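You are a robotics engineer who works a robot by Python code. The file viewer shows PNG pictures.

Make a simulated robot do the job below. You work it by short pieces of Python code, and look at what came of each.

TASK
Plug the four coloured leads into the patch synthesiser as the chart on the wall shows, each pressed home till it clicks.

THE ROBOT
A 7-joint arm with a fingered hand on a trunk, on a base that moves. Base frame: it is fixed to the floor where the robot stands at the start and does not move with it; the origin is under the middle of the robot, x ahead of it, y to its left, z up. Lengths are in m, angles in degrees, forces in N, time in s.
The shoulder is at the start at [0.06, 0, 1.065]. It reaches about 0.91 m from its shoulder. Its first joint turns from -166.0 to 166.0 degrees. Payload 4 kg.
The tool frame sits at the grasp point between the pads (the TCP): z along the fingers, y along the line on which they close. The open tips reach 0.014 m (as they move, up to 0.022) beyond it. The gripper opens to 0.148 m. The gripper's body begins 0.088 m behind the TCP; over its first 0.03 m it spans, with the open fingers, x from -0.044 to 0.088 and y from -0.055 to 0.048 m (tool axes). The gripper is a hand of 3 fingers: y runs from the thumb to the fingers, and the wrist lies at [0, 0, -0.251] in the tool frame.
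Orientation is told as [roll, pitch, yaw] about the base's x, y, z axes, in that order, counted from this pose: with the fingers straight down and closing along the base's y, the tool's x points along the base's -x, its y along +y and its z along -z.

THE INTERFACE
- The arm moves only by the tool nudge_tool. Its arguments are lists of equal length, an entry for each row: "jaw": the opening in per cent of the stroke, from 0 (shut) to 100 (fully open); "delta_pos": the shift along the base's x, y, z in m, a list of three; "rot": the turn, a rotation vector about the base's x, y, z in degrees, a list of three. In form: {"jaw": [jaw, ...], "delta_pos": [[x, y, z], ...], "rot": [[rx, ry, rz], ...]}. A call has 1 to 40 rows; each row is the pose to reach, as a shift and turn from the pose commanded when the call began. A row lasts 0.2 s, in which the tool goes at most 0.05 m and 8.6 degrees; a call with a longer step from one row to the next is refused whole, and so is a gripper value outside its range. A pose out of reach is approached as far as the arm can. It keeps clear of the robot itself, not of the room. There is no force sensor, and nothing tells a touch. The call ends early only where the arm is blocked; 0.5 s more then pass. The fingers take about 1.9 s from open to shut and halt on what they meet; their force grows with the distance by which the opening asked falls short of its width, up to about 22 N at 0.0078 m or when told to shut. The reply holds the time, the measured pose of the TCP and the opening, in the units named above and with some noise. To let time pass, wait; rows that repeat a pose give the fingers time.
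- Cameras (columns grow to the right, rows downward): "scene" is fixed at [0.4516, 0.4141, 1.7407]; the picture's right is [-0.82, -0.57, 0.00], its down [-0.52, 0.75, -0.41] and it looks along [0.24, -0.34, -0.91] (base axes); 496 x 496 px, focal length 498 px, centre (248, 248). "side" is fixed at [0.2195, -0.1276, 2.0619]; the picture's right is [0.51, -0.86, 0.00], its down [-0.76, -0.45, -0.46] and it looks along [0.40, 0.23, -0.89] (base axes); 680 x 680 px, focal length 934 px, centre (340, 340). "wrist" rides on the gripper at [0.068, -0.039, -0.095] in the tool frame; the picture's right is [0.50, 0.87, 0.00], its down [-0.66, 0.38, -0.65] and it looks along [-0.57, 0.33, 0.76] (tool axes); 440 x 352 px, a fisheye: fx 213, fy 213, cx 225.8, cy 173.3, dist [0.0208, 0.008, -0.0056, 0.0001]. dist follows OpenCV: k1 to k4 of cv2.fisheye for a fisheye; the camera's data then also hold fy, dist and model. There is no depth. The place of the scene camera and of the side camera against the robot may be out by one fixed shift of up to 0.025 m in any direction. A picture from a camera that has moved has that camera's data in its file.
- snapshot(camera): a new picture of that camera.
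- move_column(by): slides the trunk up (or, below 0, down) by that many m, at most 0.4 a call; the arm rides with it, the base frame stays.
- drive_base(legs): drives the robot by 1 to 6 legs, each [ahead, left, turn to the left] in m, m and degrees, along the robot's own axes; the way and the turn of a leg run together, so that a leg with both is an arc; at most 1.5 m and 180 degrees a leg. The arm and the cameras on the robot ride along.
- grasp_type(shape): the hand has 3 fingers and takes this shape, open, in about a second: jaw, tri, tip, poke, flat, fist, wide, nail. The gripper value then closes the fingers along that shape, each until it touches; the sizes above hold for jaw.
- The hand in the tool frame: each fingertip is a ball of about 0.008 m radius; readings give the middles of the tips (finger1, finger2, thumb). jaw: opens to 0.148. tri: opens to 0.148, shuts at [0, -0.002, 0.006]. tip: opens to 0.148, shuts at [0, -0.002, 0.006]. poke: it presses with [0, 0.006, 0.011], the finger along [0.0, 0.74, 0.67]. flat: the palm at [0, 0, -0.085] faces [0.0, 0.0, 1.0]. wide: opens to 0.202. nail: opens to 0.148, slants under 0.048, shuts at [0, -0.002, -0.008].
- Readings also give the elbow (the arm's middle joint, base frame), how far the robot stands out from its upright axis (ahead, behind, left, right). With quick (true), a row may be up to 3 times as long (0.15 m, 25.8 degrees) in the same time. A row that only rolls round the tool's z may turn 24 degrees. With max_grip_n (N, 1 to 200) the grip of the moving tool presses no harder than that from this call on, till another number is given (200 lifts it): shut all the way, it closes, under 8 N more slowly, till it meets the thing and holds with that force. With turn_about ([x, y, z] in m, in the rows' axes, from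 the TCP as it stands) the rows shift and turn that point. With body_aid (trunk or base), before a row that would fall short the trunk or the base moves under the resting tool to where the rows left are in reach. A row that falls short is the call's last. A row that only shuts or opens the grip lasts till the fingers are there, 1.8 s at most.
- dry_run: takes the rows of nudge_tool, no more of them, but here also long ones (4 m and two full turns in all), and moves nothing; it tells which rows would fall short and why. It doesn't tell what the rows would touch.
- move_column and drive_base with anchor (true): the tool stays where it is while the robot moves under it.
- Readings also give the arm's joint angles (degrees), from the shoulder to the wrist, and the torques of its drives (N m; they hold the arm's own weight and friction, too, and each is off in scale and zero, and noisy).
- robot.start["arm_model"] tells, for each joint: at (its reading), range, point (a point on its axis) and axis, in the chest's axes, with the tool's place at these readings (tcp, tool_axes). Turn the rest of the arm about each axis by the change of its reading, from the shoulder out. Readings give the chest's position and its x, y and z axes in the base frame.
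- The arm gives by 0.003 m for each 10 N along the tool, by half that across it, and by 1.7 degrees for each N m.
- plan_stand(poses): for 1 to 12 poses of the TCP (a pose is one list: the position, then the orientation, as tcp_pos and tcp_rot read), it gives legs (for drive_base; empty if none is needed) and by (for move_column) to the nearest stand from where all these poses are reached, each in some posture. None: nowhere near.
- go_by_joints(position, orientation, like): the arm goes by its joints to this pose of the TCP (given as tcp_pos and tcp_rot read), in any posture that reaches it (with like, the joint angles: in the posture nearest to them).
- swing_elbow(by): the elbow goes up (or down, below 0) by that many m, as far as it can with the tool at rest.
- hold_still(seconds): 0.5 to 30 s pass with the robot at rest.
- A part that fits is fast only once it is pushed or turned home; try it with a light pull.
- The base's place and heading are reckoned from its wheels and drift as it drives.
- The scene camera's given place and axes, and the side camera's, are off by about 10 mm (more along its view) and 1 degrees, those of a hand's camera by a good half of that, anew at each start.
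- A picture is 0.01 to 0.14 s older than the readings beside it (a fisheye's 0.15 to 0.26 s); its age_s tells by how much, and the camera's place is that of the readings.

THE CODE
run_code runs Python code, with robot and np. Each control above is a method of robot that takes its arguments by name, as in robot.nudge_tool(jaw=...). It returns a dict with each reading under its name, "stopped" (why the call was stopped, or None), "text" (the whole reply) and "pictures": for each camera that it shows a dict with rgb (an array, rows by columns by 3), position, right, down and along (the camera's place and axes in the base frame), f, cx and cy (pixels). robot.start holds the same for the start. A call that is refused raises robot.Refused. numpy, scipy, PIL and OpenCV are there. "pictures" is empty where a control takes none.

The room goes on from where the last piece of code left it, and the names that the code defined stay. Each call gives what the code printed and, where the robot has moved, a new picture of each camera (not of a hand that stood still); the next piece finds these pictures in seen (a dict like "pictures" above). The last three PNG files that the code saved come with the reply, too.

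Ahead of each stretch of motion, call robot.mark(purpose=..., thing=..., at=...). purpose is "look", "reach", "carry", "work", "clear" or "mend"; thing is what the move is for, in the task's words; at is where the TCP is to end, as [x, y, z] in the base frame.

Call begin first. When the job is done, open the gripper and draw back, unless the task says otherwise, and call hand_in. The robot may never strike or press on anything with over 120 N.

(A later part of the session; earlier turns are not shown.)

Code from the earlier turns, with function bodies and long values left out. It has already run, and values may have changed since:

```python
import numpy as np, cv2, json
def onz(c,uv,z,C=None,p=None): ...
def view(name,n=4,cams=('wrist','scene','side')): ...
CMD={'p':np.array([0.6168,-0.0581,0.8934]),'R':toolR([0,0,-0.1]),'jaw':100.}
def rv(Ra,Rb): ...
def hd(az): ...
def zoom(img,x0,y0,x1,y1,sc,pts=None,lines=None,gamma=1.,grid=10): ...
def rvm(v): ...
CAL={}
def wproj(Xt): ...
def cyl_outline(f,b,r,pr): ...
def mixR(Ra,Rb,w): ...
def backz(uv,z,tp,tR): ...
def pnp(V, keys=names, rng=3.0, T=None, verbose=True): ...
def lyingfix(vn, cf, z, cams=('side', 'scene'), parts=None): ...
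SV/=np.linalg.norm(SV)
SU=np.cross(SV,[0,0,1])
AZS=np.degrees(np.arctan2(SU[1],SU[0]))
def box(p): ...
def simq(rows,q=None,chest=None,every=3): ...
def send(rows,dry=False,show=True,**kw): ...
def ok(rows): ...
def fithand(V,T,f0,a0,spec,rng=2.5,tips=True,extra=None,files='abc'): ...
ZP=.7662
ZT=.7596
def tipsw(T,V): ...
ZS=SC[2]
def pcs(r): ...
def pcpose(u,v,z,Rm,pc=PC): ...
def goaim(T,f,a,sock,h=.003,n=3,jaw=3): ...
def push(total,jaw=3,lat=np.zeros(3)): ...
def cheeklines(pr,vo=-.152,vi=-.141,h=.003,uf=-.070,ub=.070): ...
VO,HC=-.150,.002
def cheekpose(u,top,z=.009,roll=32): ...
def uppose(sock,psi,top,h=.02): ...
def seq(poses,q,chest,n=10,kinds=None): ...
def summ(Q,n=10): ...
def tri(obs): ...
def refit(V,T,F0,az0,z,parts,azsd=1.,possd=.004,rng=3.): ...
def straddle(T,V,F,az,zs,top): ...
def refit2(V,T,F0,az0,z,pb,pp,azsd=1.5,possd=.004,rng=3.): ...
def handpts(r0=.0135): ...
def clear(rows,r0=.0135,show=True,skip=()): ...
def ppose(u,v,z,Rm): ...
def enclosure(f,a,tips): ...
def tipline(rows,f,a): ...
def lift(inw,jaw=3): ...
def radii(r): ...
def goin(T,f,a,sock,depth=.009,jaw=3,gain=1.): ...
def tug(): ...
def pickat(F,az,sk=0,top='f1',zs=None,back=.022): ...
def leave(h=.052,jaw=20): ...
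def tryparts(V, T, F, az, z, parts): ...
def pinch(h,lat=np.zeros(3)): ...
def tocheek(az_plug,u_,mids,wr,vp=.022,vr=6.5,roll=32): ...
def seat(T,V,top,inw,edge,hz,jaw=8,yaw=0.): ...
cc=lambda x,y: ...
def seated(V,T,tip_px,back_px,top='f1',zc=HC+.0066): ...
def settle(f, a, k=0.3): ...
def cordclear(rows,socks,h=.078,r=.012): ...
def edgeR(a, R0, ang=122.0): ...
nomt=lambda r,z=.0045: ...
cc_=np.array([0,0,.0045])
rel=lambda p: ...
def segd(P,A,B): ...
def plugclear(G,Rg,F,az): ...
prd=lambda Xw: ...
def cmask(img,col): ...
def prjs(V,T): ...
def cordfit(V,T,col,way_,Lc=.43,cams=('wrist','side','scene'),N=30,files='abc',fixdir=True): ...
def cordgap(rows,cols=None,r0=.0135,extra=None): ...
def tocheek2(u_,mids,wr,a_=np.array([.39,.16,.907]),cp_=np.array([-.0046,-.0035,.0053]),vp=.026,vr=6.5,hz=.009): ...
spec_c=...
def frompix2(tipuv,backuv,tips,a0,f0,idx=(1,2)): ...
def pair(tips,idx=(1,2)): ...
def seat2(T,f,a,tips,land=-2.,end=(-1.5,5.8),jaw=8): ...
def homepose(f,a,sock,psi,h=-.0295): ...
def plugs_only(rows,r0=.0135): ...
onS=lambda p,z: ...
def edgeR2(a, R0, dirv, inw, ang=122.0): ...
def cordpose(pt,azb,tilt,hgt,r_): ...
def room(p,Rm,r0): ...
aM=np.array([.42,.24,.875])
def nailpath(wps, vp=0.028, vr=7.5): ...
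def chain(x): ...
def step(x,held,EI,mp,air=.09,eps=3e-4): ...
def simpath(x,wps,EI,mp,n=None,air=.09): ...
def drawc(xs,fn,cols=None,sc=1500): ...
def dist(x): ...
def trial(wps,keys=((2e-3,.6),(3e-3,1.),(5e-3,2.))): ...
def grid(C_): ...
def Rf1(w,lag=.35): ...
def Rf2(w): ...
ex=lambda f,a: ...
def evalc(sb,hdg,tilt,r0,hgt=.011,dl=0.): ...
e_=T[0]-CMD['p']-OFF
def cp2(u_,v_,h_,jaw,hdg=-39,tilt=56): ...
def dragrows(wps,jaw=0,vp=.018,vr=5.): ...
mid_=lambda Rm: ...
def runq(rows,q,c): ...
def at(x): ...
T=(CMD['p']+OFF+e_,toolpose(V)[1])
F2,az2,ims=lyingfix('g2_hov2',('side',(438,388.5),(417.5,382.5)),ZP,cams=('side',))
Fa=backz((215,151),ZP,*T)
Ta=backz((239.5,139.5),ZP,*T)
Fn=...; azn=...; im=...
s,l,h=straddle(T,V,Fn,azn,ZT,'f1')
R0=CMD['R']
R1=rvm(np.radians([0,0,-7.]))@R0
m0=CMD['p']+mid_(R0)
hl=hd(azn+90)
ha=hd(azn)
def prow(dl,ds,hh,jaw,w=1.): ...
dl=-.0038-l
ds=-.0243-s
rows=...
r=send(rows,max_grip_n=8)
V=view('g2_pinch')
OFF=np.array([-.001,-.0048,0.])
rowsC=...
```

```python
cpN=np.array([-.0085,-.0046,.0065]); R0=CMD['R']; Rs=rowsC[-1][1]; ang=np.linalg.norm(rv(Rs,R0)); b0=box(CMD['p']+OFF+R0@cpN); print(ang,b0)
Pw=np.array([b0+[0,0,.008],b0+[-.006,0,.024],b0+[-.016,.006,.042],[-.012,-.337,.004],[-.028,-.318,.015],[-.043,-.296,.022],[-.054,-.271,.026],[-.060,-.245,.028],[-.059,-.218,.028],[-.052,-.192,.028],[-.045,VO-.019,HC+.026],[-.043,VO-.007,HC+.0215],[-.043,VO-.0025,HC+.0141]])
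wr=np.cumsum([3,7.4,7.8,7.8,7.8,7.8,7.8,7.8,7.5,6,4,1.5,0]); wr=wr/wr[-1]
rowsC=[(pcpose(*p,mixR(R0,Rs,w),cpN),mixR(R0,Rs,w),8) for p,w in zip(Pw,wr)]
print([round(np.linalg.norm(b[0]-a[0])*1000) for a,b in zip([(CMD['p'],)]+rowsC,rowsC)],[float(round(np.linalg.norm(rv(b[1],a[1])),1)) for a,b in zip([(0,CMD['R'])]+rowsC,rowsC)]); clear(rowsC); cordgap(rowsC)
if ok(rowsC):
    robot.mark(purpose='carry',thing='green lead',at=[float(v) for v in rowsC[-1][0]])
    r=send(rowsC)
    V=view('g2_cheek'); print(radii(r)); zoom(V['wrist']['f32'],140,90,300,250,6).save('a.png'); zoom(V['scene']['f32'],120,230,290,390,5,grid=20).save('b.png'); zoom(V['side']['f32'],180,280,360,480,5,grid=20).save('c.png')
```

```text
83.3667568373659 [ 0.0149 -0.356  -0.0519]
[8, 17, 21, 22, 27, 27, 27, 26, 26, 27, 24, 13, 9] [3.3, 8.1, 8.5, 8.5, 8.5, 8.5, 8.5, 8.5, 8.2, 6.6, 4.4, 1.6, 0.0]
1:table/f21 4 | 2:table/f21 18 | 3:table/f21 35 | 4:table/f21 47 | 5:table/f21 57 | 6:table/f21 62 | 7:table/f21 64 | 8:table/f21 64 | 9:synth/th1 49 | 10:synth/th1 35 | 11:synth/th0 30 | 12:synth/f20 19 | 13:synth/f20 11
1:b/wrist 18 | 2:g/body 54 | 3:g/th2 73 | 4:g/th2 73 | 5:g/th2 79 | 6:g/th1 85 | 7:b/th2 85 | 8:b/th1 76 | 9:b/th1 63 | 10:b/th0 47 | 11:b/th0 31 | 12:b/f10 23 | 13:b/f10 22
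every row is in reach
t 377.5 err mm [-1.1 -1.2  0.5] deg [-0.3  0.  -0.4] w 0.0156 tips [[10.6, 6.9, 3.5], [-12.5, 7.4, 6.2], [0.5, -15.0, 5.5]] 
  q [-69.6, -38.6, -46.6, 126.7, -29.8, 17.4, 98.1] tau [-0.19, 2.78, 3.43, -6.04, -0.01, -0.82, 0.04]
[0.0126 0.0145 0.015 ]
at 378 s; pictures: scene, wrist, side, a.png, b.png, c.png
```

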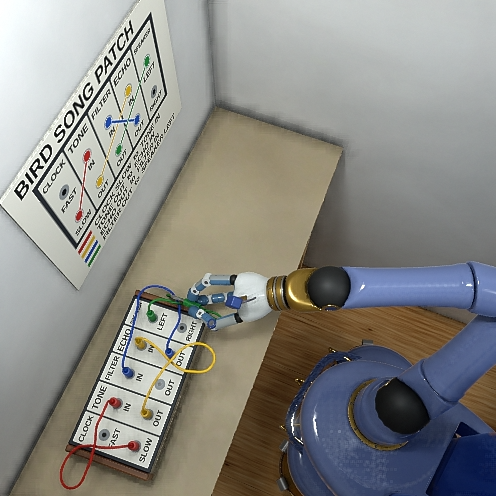

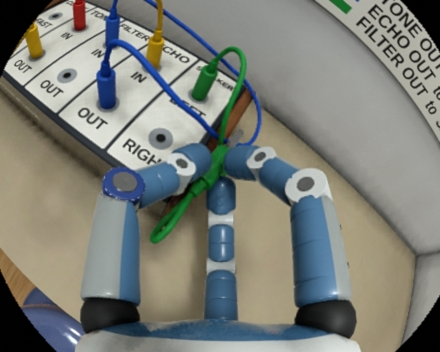

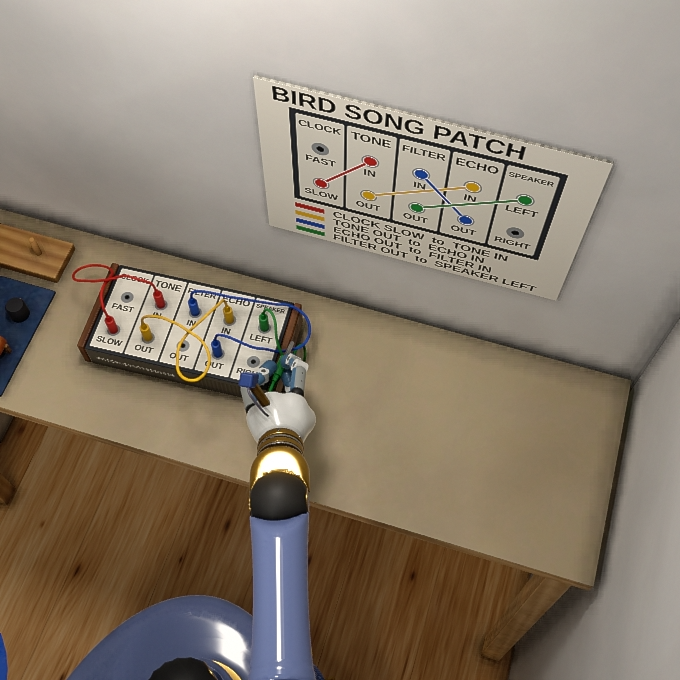

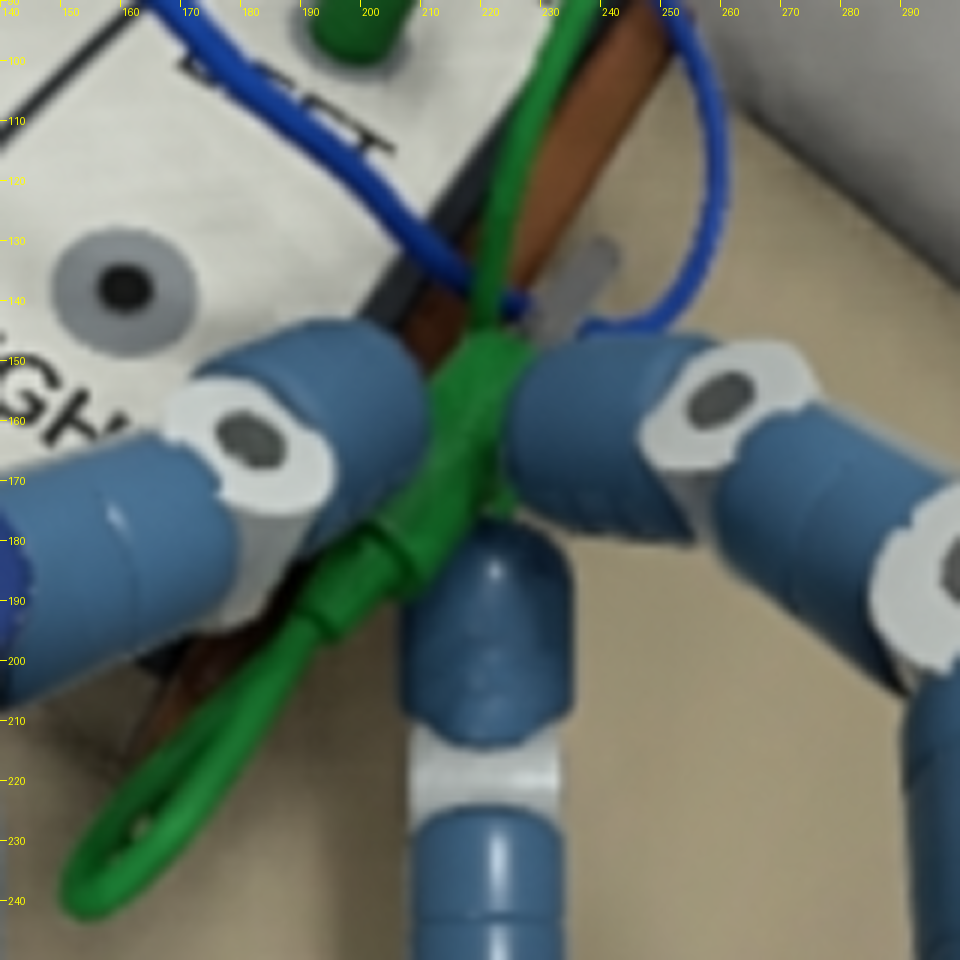

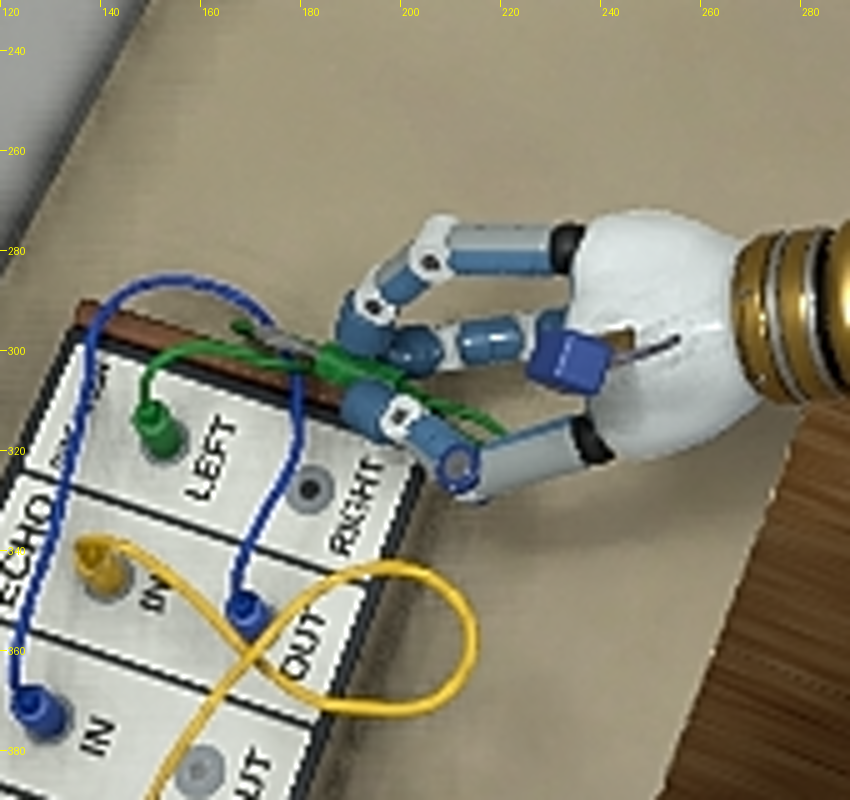

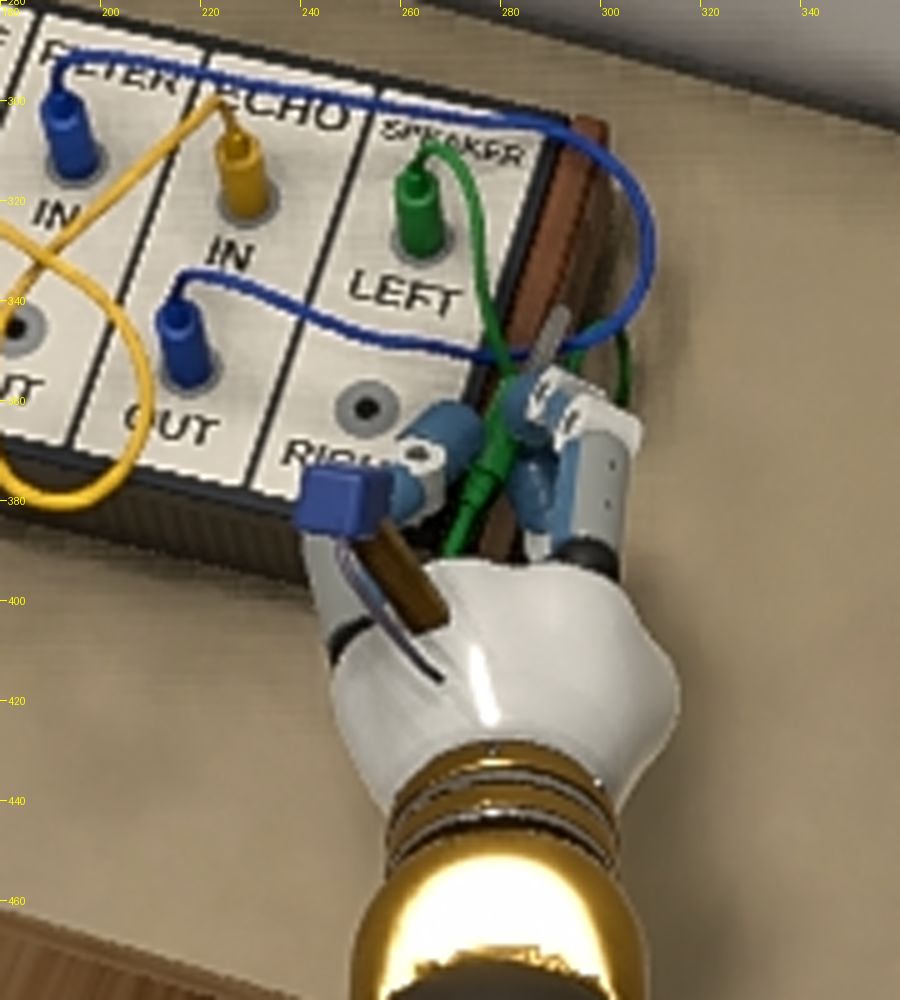

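```python
T=pnp(V); print('T-CMD',(T[0]-CMD['p'])*1000)
tips=np.array(V['r']['fingertips'])
f,a=frompix2(np.array([239.3,132.5]),np.array([201.5,184]),tips,aM/np.linalg.norm(aM),np.array([.002,.001,.026])); print(f,a)
sp={'wrist':(spec_c['wrist'][0][:3]+[('front',[0,15,30]),('back',[-110,-125,110,125])],[('side','Rp',1,.016,.026,4),('side','Rp',-1,.016,.026,4),('tip',)])}
f,a=fithand(V,T,f,a,sp,tips=False,extra=pair(tips)); enclosure(f,a,tips)
cp=f+((tips[1:]-f)@a).mean()*a; A_=T[1]@a; print('cp',cp,rel(T[0]+T[1]@cp),'axis box',(A_@SU).round(3),(A_@SV).round(3),A_[2].round(3))
print('back',rel(T[0]+T[1]@(f-.032*a)),'front',rel(T[0]+T[1]@f),'tip',rel(T[0]+T[1]@(f+.0295*a)),'tips',[rel(t).tolist() for t in tipsw(T,V)])
zoom(V['wrist']['f32'],190,100,270,200,11,gamma=.6).save('b.png')
zoom(V['side']['f32'],255,325,320,395,14,gamma=.7).save('c.png')
```

```text
pnp ['FAST', 'LEFT', 'TOUT', 'FOUT', 'EOUT', 'RIGHT'] shift mm [ 0.3 -3.4  1.1] deg [0.15 0.02 0.05] cost 2.5
T-CMD [-1.8421 -4.9169  2.0401]
[-0.0012  0.0028  0.029 ] [0.2918 0.3271 0.8988]
f [0.0007 0.0021 0.0283] a [0.3055 0.3196 0.897 ] theta 26.2 tip [0.0097 0.0115 0.0547] cost 35.9 tip dist [0.0206 0.0141 0.0117] axial [-0.0177 -0.0221 -0.0259]
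gaps between the tips, round the barrel [195.  85.  80.]
cp [-0.0067 -0.0056  0.0067] [-43.1  -1.3  17.8] axis box 0.99 -0.076 -0.122
back [-51.   -0.7  18.8] front [-19.3  -3.2  14.9] tip [ 9.9 -5.4 11.2] tips [[-35.7, -13.8, 33.7], [-43.0, -14.2, 11.6], [-43.4, 7.6, 25.6]]
at 378 s; pictures: a.png, b.png, c.png
```

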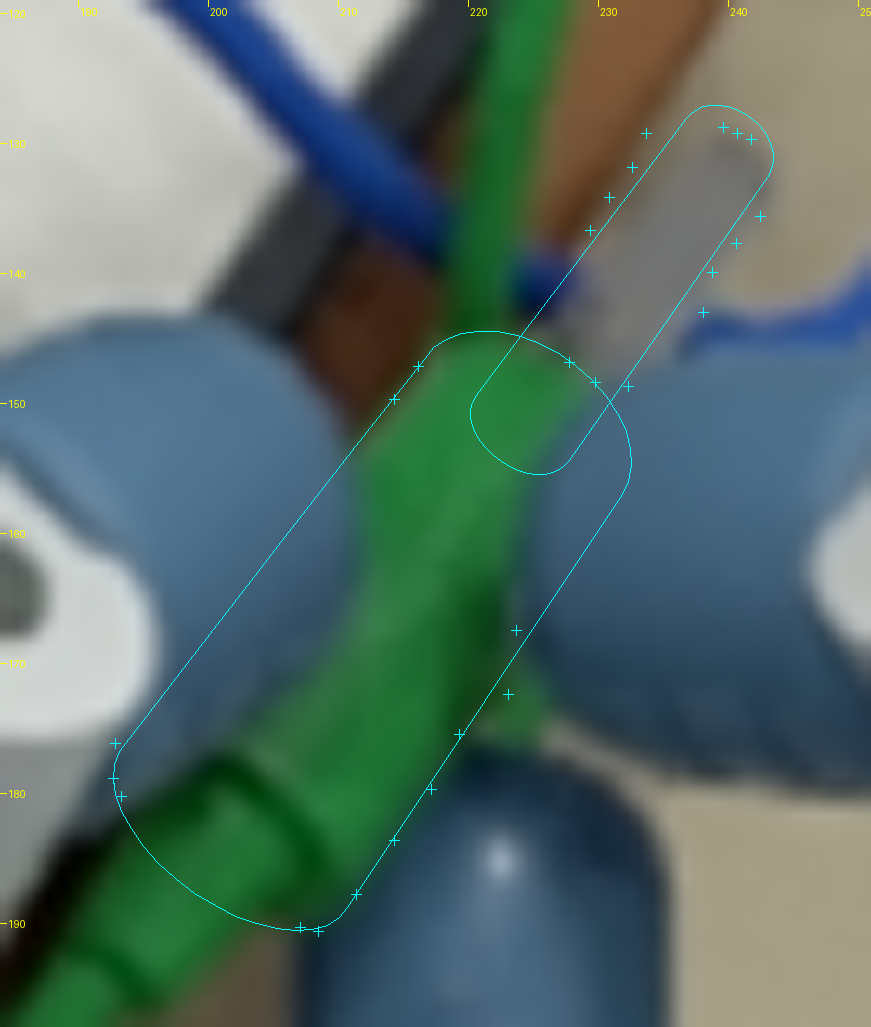

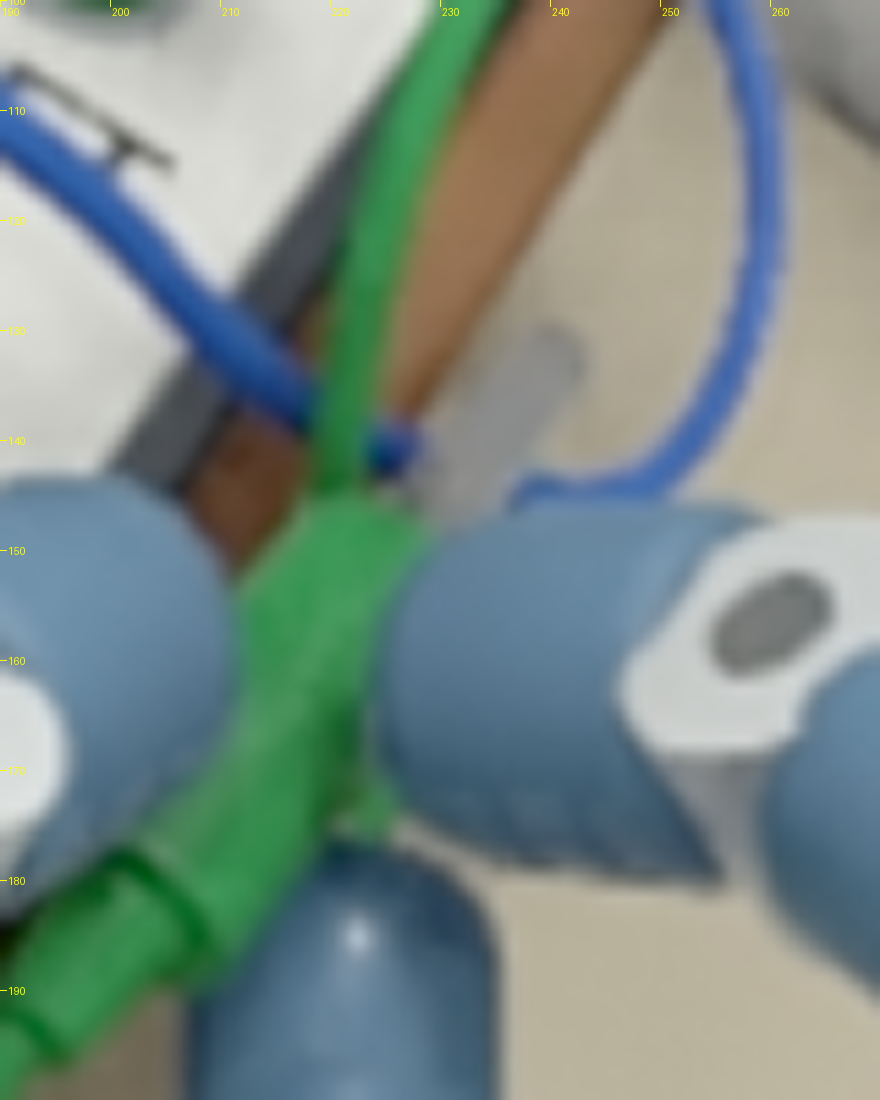

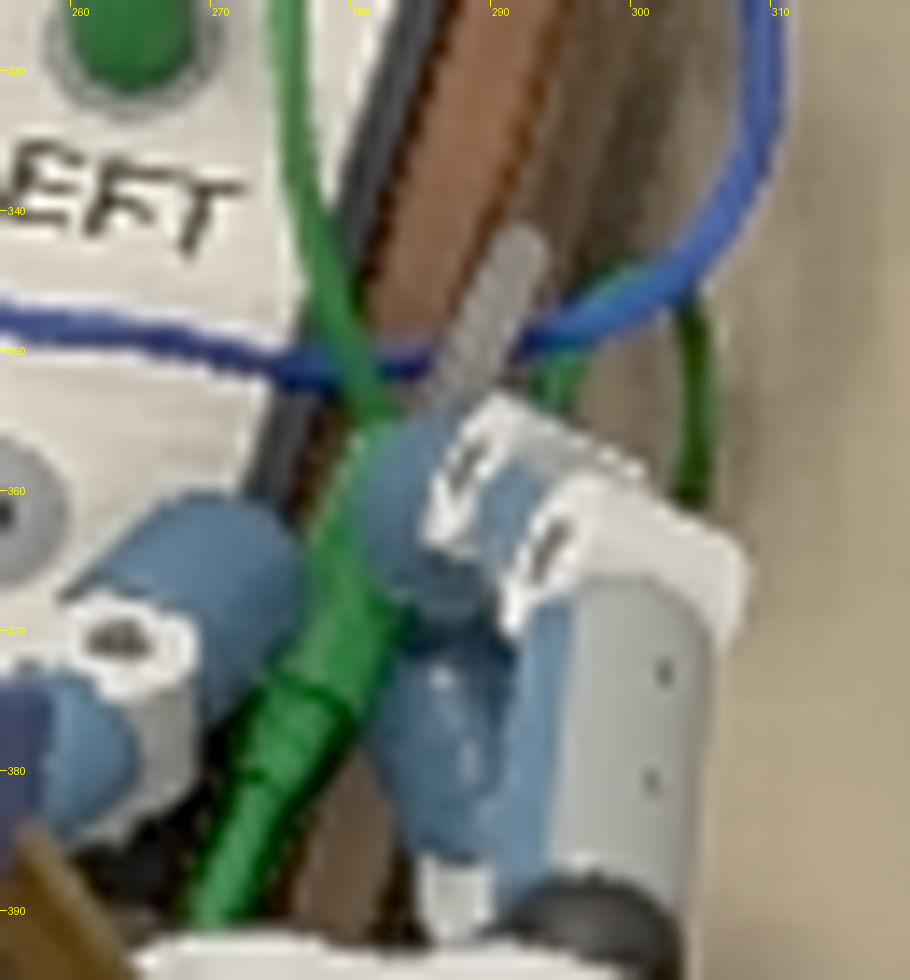

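```python
PR=prjs(V,T)
def onray(c,uv,zs):
    return [backz(uv,z,*T) if c=='wrist' else onz(c,uv,z,CAL['C']) for z in zs]
def polyd(p,L):
    L=np.array(L,float); d=L[1:]-L[:-1]; t=np.clip(((p-L[:-1])*d).sum(1)/(d*d).sum(1),0,1); return np.linalg.norm(L[:-1]+t[:,None]*d-p,axis=1).min()
gs=[(274,318),(275.6,326),(276.2,335),(277.6,342),(280,349),(281.8,354),(283.5,358)]
gsc=[(153,303),(158,300.3),(165,300.3),(172,301.5),(178,303),(183,303.5)]
zs=ZS+HC+np.arange(-.005,.07,.0005)
for uv in [(231,102),(226,112),(223,122),(221.3,132),(220.3,142)]:
    Pz=np.array(onray('wrist',uv,zs)); d1=np.array([polyd(p,gs) for p in PR['side'](Pz)]); d2=np.array([polyd(p,gsc) for p in PR['scene'](Pz)]); i=(d1**2+d2**2).argmin(); print('green',uv,rel(Pz[i]),d1[i].round(1),d2[i].round(1))
bs=[(255,347.5),(266,349),(274,351),(280,351.3),(286,351),(293,349),(299,346.5),(305,342.5)]
bsc=[(172,333),(176,325),(179.5,317),(179.7,309),(178.5,301),(173,293)]
zs=ZS+HC+np.arange(-.03,.04,.0005)
for uv in [(198,118),(208,131),(216,138),(226,141.5),(240,145),(249,144)]:
    Pz=np.array(onray('wrist',uv,zs)); d1=np.array([polyd(p,bs) for p in PR['side'](Pz)]); d2=np.array([polyd(p,bsc) for p in PR['scene'](Pz)]); i=(d1**2+d2**2).argmin(); print('blue',uv,rel(Pz[i]),d1[i].round(1),d2[i].round(1))
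print([rel(p).tolist() for p in onray('wrist',(223,172),ZS+HC+np.array([5,0,-10,-20,-40])*1e-3)])
for uv in[(295,352),(300,344.5),(304,358)]: print(uv,[rel(p).tolist() for p in onray('side',uv,ZS+HC+np.array([-10,-30,-50])*1e-3)])
print([rel(p).tolist() for p in onray('scene',(168,295.5),ZS+HC+np.array([-10,-30,-50])*1e-3)])
```

```text
green (231, 102) [-1.8 12.5 42. ] 0.1 0.5
green (226, 112) [-4.7 11.5 34.5] 0.6 1.3
green (223, 122) [-7.1  9.4 27. ] 0.6 1.4
green (221.3, 132) [-9.7  6.4 20. ] 0.3 0.9
green (220.3, 142) [-13.5   3.   14.5] 0.1 0.5
blue (198, 118) [-21.   24.   32.5] 0.3 0.2
blue (208, 131) [-15.6  14.6  20. ] 0.5 0.4
blue (216, 138) [-10.7   7.1  12. ] 0.7 0.4
blue (226, 141.5) [-6.7 -0.7 10. ] 0.3 0.2
blue (240, 145) [  8.1 -13.3  -2. ] 0.6 0.2
blue (249, 144) [ 12.2 -19.2   1. ] 0.6 1.7
[[-27.8, -10.9, 5.0], [-24.8, -11.6, 0.0], [-18.9, -13.0, -10.0], [-12.9, -14.4, -20.0], [-1.0, -17.2, -40.0]]
(295, 352) [[5.2, -11.2, -10.0], [14.7, -7.9, -30.0], [24.2, -4.6, -50.0]]
(300, 344.5) [[19.1, -15.2, -10.0], [28.8, -11.9, -30.0], [38.4, -8.6, -50.0]]
(304, 358) [[-1.1, -26.7, -10.0], [8.3, -23.6, -30.0], [17.6, -20.5, -50.0]]
[[21.5, -11.2, -10.0], [26.6, -16.6, -30.0], [31.6, -22.0, -50.0]]
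at 378 s; pictures: none, as the robot has not moved
```

```python
f_=(f+np.array([-0.0012,0.0028,0.029]))/2; a_=a+np.array([0.2918,0.3271,0.8988]); a_/=np.linalg.norm(a_)
rowsS=seat2(T,f_,a_,tips); sh=-.011*SU
cp=f_+((tips[1:]-f_)@a_).mean()*a_; off=T[0]-CMD['p']
R1=rowsS[1][1]; Rh=mixR(CMD['R'],R1,.6); print(np.linalg.norm(rv(R1,CMD['R'])))
pA=CMD['p']+(CMD['R']-Rh)@cp+.8*sh+[0,0,-.0015]
rowsA=[(pA,Rh,8),(rowsS[1][0]+sh+[0,0,.0045],R1,8),(rowsS[1][0]+sh+[0,0,.0013],R1,8)]
for p,Rm,_ in rowsA:
    Rw=Rm@CMD['R'].T@T[1]; print(rel(p+off+Rw@cp),'front',rel(p+off+Rw@f_),[rel(p+off+Rw@t).tolist() for t in tips])
simq(rowsA,every=1); print(ok(rowsA))
```

```text
9.563982892675666
[-52.   -1.5  15.4] front [-27.9  -2.3  14.2] [[-45.2, -14.2, 32.2], [-50.7, -13.9, 9.6], [-53.3, 7.2, 24.4]]
[-54.2  -2.   11.3] front [-30.   -2.   11.3] [[-47.9, -14.9, 28.1], [-52.3, -14.2, 5.2], [-56.2, 6.5, 20.4]]
[-54.2  -2.    8.1] front [-30.   -2.    8.1] [[-47.9, -14.9, 24.9], [-52.3, -14.2, 2.0], [-56.2, 6.5, 17.2]]
1 [-71. -44. -50. 131. -32.  11.  96.] 0.0
2 [-73. -47. -53. 133. -33.   7.  94.] 0.0
3 [-73. -47. -53. 134. -33.   7.  94.] 0.0
every row is in reach
True
at 378 s; pictures: scene, wrist, side
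```

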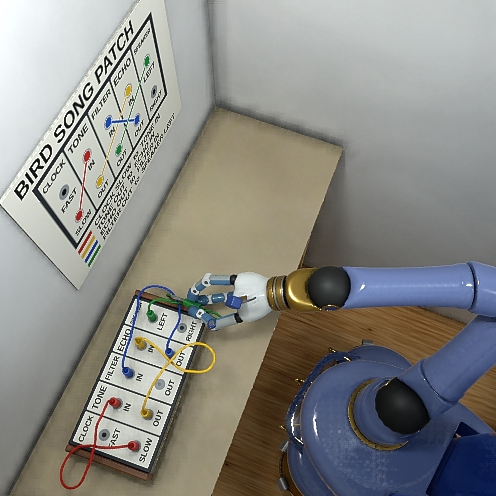

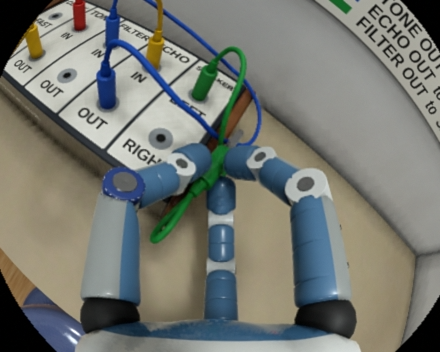

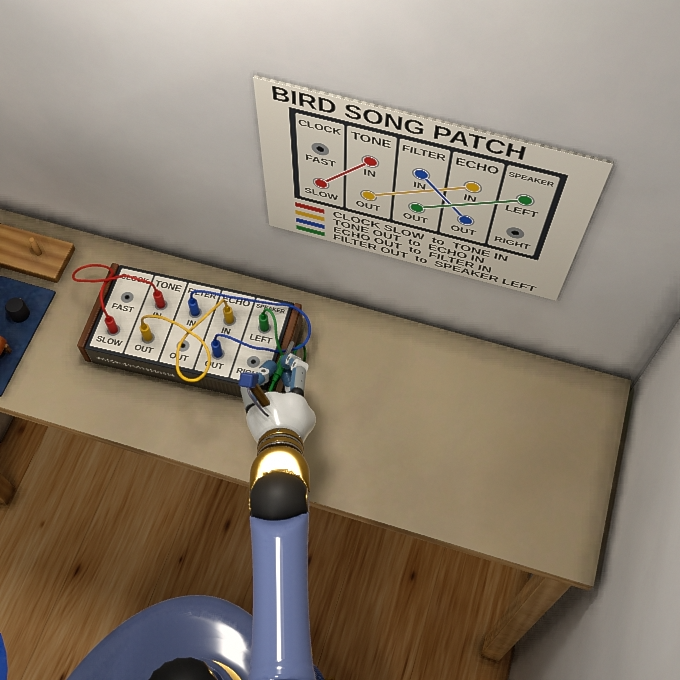

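```python
A2=T[1]@a_; A2=A2-.75*(A2@SV)*SV; A2/=np.linalg.norm(A2); a2=A2@T[1]; f2_=cp+((f_-cp)@a_)*a2; print(a2)
rowsS=seat2(T,f2_,a2,tips); R1=rowsS[1][1]; Rh=mixR(CMD['R'],R1,.6); print(np.linalg.norm(rv(R1,CMD['R'])))
pA=CMD['p']+(CMD['R']-Rh)@cp+.8*sh+[0,0,-.0015]
rowsA=[(pA,Rh,8),(rowsS[1][0]+sh+[0,0,.0045],R1,8),(rowsS[1][0]+sh+[0,0,.0013],R1,8)]
r=send(rowsA); print(radii(r))
V=view('g2_land'); zoom(V['wrist']['f32'],170,100,280,210,9,gamma=.6).save('a.png'); zoom(V['side']['f32'],245,325,320,400,13,gamma=.7).save('c.png')
```

```text
[0.3009 0.2661 0.9158]
7.879889533616412
t 378.6 err mm [-2.  -0.3  0.9] deg [-0.1 -0.   0.2] w 0.0153 tips [[7.4, 3.5, 2.2], [-8.5, 9.2, 4.0], [0.5, -15.0, 5.5]] 
  q [-66.9, -42.5, -48.4, 135.0, -32.0, 4.8, 96.4] tau [-0.25, 4.61, 3.34, -5.35, -0.01, -0.52, 0.02]
[0.0082 0.0125 0.015 ]
at 379 s; pictures: scene, wrist, side, a.png, c.png
```

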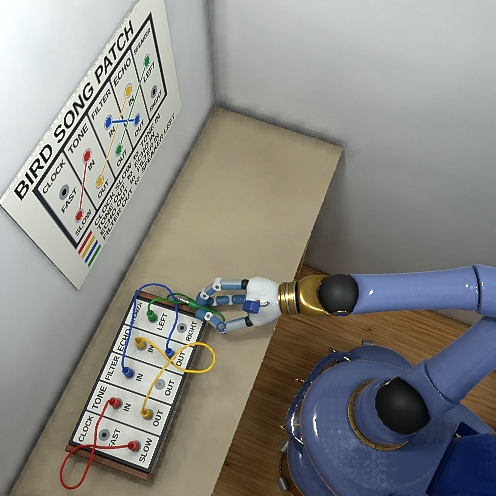

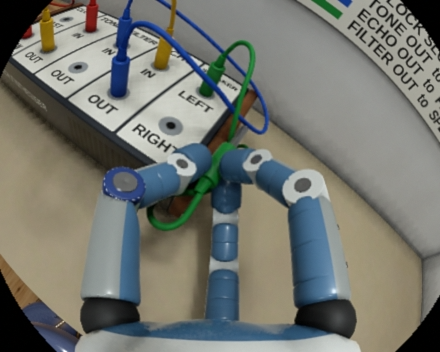

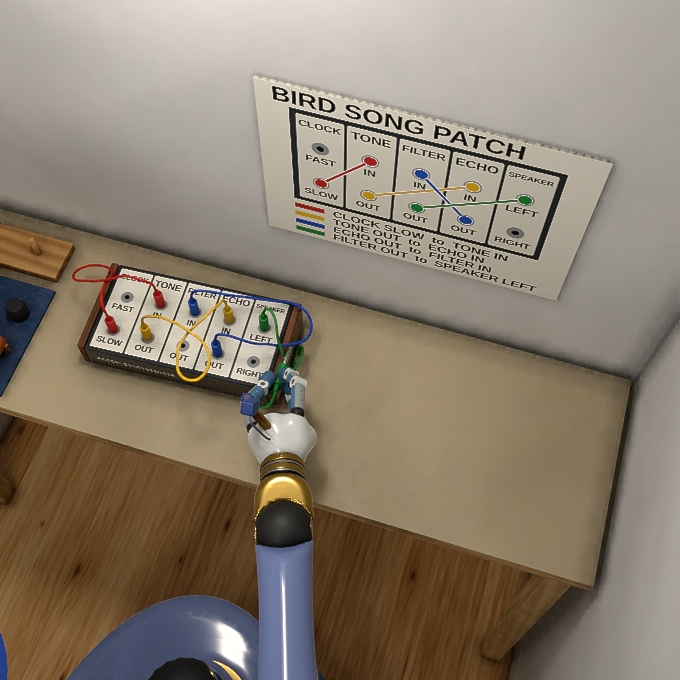

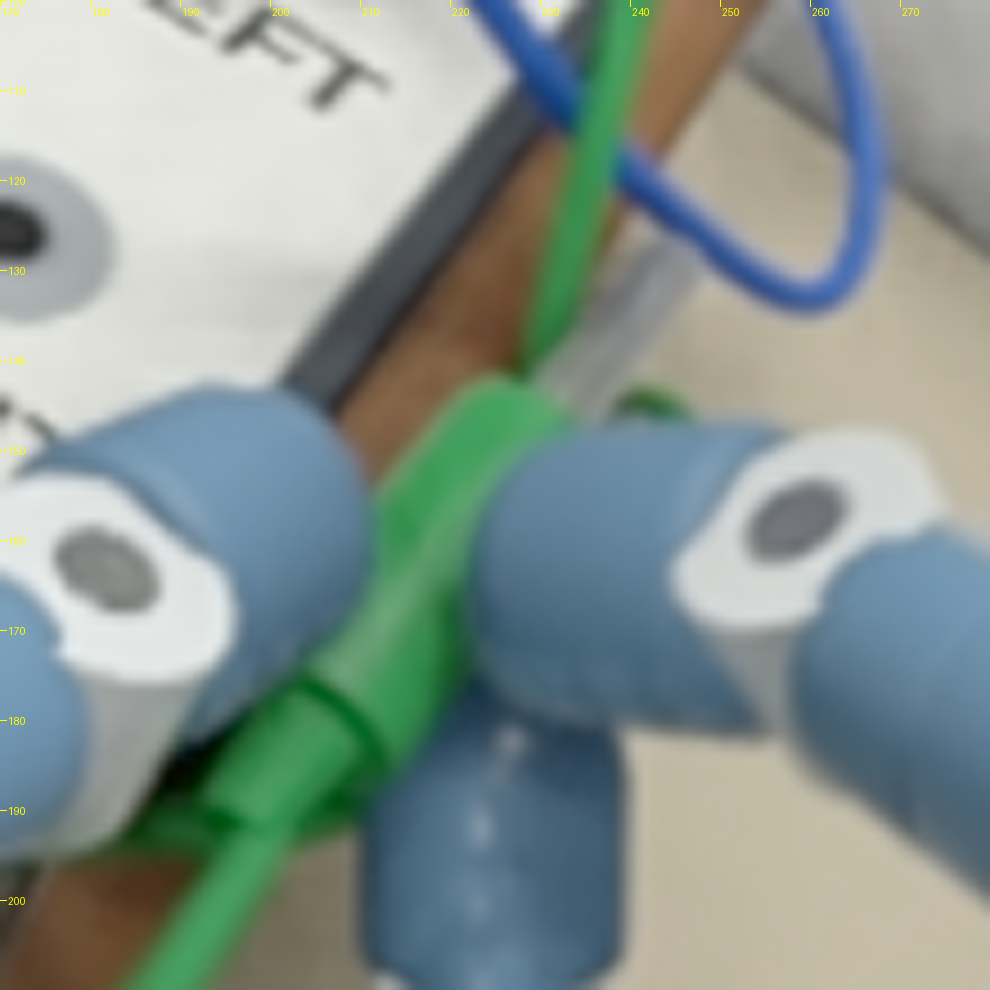

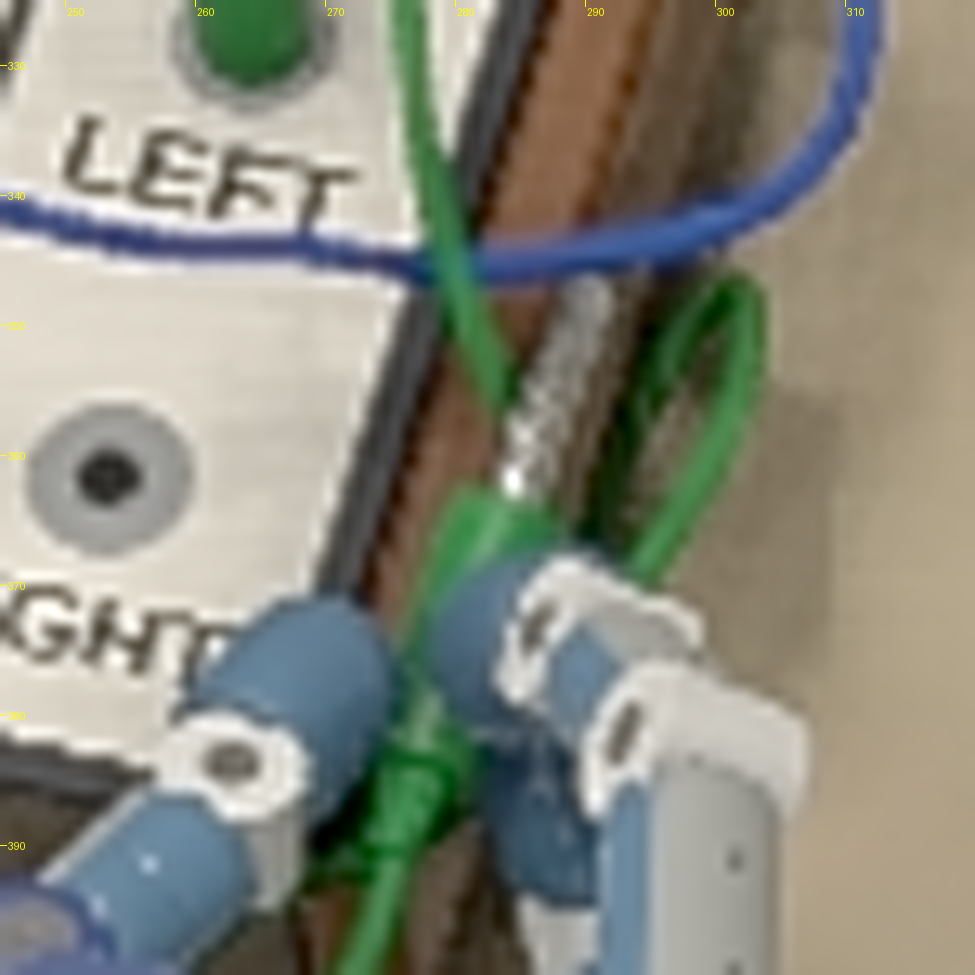

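```python
T=pnp(V); print('T-CMD',(T[0]-CMD['p'])*1000)
tips=np.array(V['r']['fingertips'])
f,a=frompix2(np.array([246,127.5]),np.array([204.5,182.5]),tips,a2,f2_); print(f,a)
sp={'wrist':([('side','Rb',1,-.031,-.024,3),('side','Rb',-1,-.010,-.002,4),('side','Rb',-1,-.032,-.03,1),('front',[-45,-30,-15,15,30]),('back',[-110,-125,110,125])],[('side','Rp',1,.008,.026,5),('side','Rp',-1,.018,.026,3)]),
    'side':([('side','Rb',1,-.004,-.001,2),('side','Rb',-1,-.012,-.002,3),('front',[-50,-35,35,50])],[('side','Rp',1,.006,.024,4),('side','Rp',-1,.014,.024,3)])}
f,a=fithand(V,T,f,a,{'wrist':sp['wrist']},tips=False,extra=lambda f,a:np.r_[pair(tips)(f,a),(wproj(f+.0295*a)[0]-[246,127.5])/1.],files='a'); enclosure(f,a,tips)
cp=f+((tips[1:]-f)@a).mean()*a; A_=T[1]@a; print('cp',cp,rel(T[0]+T[1]@cp),'axis box',(A_@SU).round(3),(A_@SV).round(3),A_[2].round(3))
print('back',rel(T[0]+T[1]@(f-.032*a)),'front',rel(T[0]+T[1]@f),'tip',rel(T[0]+T[1]@(f+.0295*a)),'tips',[rel(t).tolist() for t in tipsw(T,V)])
PR=prjs(V,T); Fw=T[0]+T[1]@f
zoom(V['side']['f32'],245,325,320,420,10,gamma=.7,lines=[cyl_outline(Fw,Fw-.032*A_,.0066,PR['side']),cyl_outline(Fw+.0295*A_,Fw,.0031,PR['side'])]).save('b.png')
zoom(V['scene']['f32'],160,275,245,345,11,gamma=.7,lines=[cyl_outline(Fw,Fw-.032*A_,.0066,PR['scene']),cyl_outline(Fw+.0295*A_,Fw,.0031,PR['scene'])]).save('c.png')
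for uv in[(186,192),(195,193.5),(207,191)]: print(uv,[rel(p).tolist() for p in onray('wrist',uv,ZS+HC+np.array([2,-5,-15,-30,-50])*1e-3)])
for uv in[(271,391.5)]: print(uv,[rel(p).tolist() for p in onray('side',uv,ZS+HC+np.array([2,-5,-15,-30,-50])*1e-3)])
```

```text
pnp ['LEFT', 'TOUT', 'FOUT', 'EOUT', 'RIGHT'] shift mm [-0.3 -2.4  0.4] deg [0.08 0.05 0.01] cost 1.0
T-CMD [-2.1342 -4.4698  0.355 ]
[0.0031 0.0044 0.0288] [0.3902 0.3303 0.8594]
f [0.005 0.003 0.027] a [0.4686 0.3034 0.8297] theta 33.9 tip [0.0188 0.012  0.0515] cost 26.9 tip dist [0.0158 0.014  0.0127] axial [-0.0193 -0.0236 -0.0254]
gaps between the tips, round the barrel [ 67. 210.  83.]
cp [-0.0065 -0.0044  0.0067] [-54.1  -2.4   7.4] axis box 0.982 -0.057 0.181
back [-61.4  -2.    6. ] front [-30.   -3.8  11.8] tip [-1.  -5.5 17.1] tips [[-51.9, -11.4, 21.1], [-53.5, -16.3, 4.9], [-55.9, 7.3, 15.3]]
(186, 192) [[-70.9, 4.4, 2.0], [-67.1, 4.5, -5.0], [-61.7, 4.8, -15.0], [-53.7, 5.2, -30.0], [-42.9, 5.7, -50.0]]
(195, 193.5) [[-68.3, -0.9, 2.0], [-64.4, -1.0, -5.0], [-58.8, -1.2, -15.0], [-50.4, -1.5, -30.0], [-39.2, -1.9, -50.0]]
(207, 191) [[-62.0, -6.5, 2.0], [-57.7, -7.0, -5.0], [-51.6, -7.7, -15.0], [-42.4, -8.7, -30.0], [-30.1, -10.1, -50.0]]
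(271, 391.5) [[-69.9, 3.5, 2.0], [-67.0, 4.8, -5.0], [-62.9, 6.6, -15.0], [-56.6, 9.3, -30.0], [-48.3, 12.9, -50.0]]
at 379 s; pictures: a.png, b.png, c.png
```

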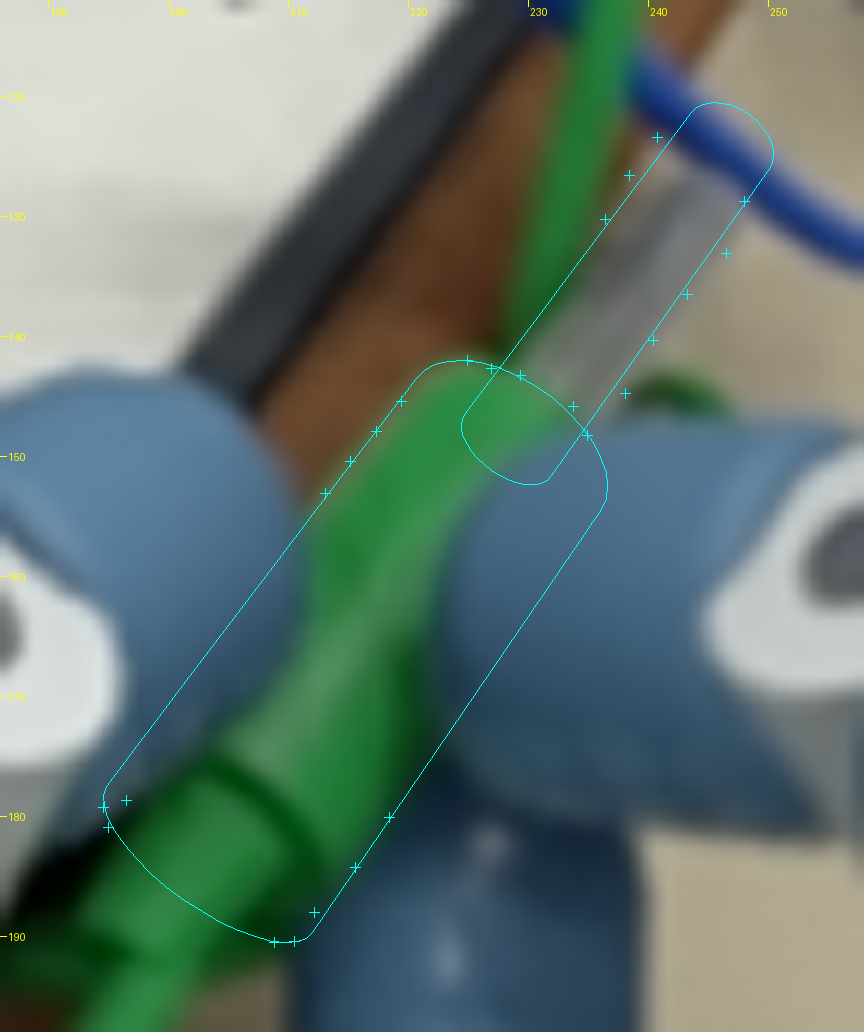

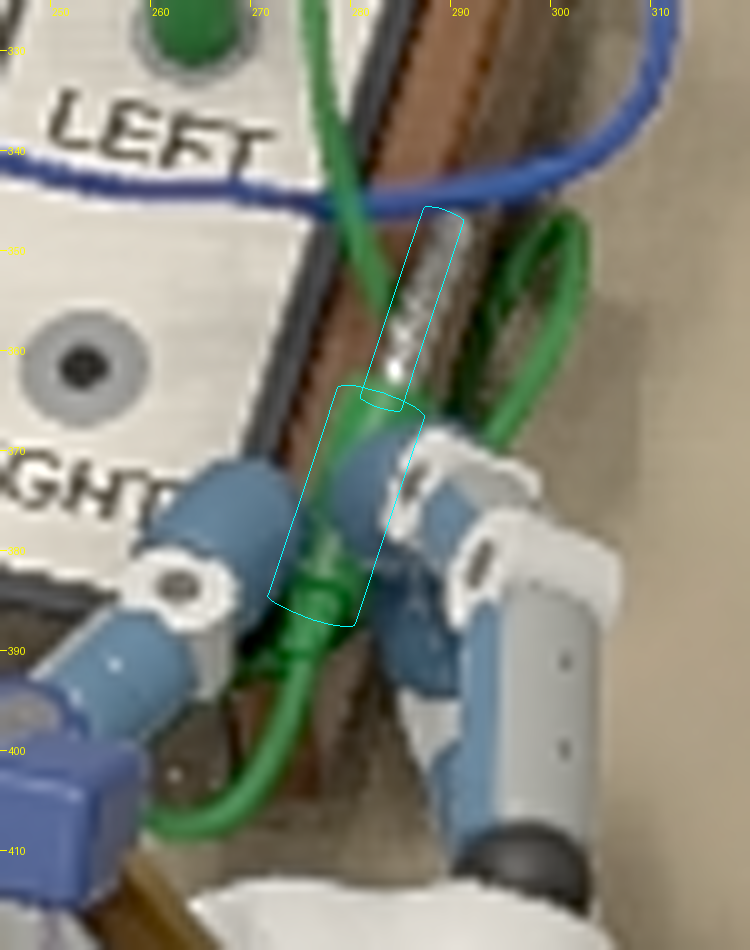

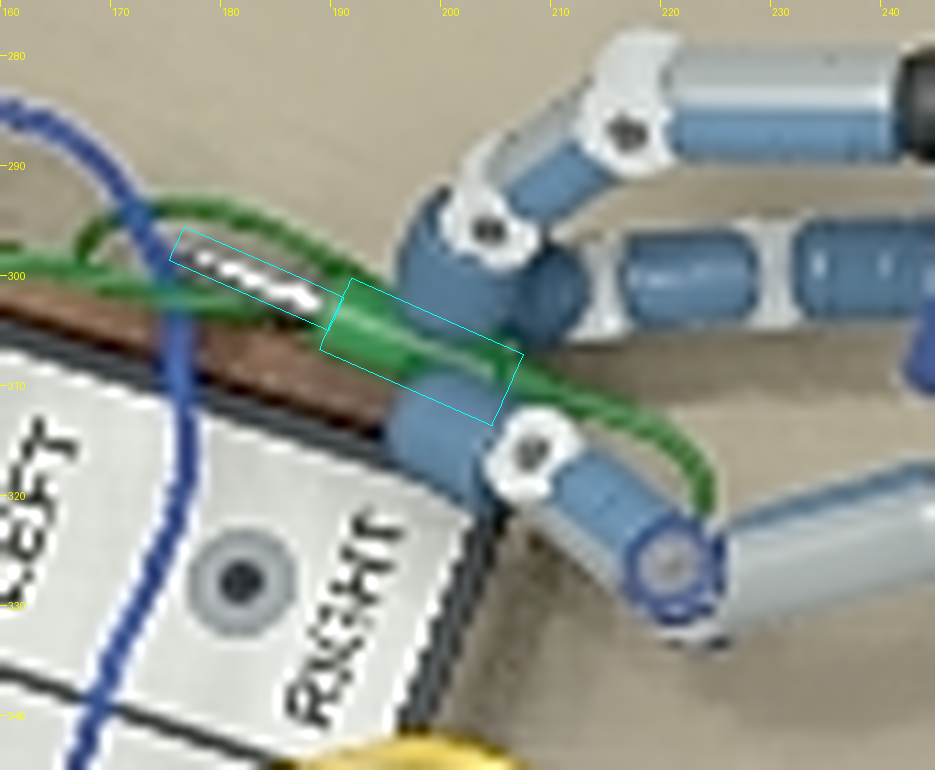

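```python
c0=rel(T[0]+T[1]@cc_); print(c0)
end=np.array([-1.5,5.8]); d=end-c0[1:]; print(d); p0=CMD['p'].copy(); Rm=CMD['R']
rowsS=[(p0+(SV*d[0]*wv+np.array([0,0,d[1]*wz]))*1e-3,Rm,8) for wv,wz in[(.1,.22),(.35,.5),(.68,.77),(1,1)]]
off=T[0]-p0
for p,_,_ in rowsS: print([rel(p+off+T[1]@t).tolist() for t in tips])
robot.mark(purpose='work',thing='green lead',at=[float(v) for v in rowsS[-1][0]])
r=send(rowsS,max_grip_n=4); print(radii(r))
V=view('g2_seat'); zoom(V['wrist']['f32'],170,100,280,210,9,gamma=.6).save('a.png'); zoom(V['side']['f32'],245,325,320,420,10,gamma=.7).save('c.png')
```

```text
[-52.9  -7.4  13.7]
[ 5.9 -7.9]
[[-51.9, -10.9, 19.4], [-53.5, -15.7, 3.2], [-55.9, 7.9, 13.6]]
[[-51.9, -9.4, 17.2], [-53.5, -14.2, 1.0], [-55.9, 9.4, 11.4]]
[[-51.9, -7.4, 15.0], [-53.5, -12.2, -1.2], [-55.9, 11.3, 9.3]]
[[-51.9, -5.5, 13.2], [-53.5, -10.4, -3.0], [-55.9, 13.2, 7.4]]
t 380.1 err mm [-3.3 -2.7  2.8] deg [-0.1 -0.  -0. ] w 0.0127 tips [[12.0, 6.2, 5.4], [-7.1, 11.7, 5.2], [1.1, -13.9, 5.9]] 
  q [-65.9, -41.5, -47.9, 136.4, -31.6, 2.9, 96.6] tau [-1.27, 6.0, 4.16, -2.2, 0.15, 0.19, 0.12]
[0.0135 0.0137 0.0139]
at 380 s; pictures: scene, wrist, side, a.png, c.png
```

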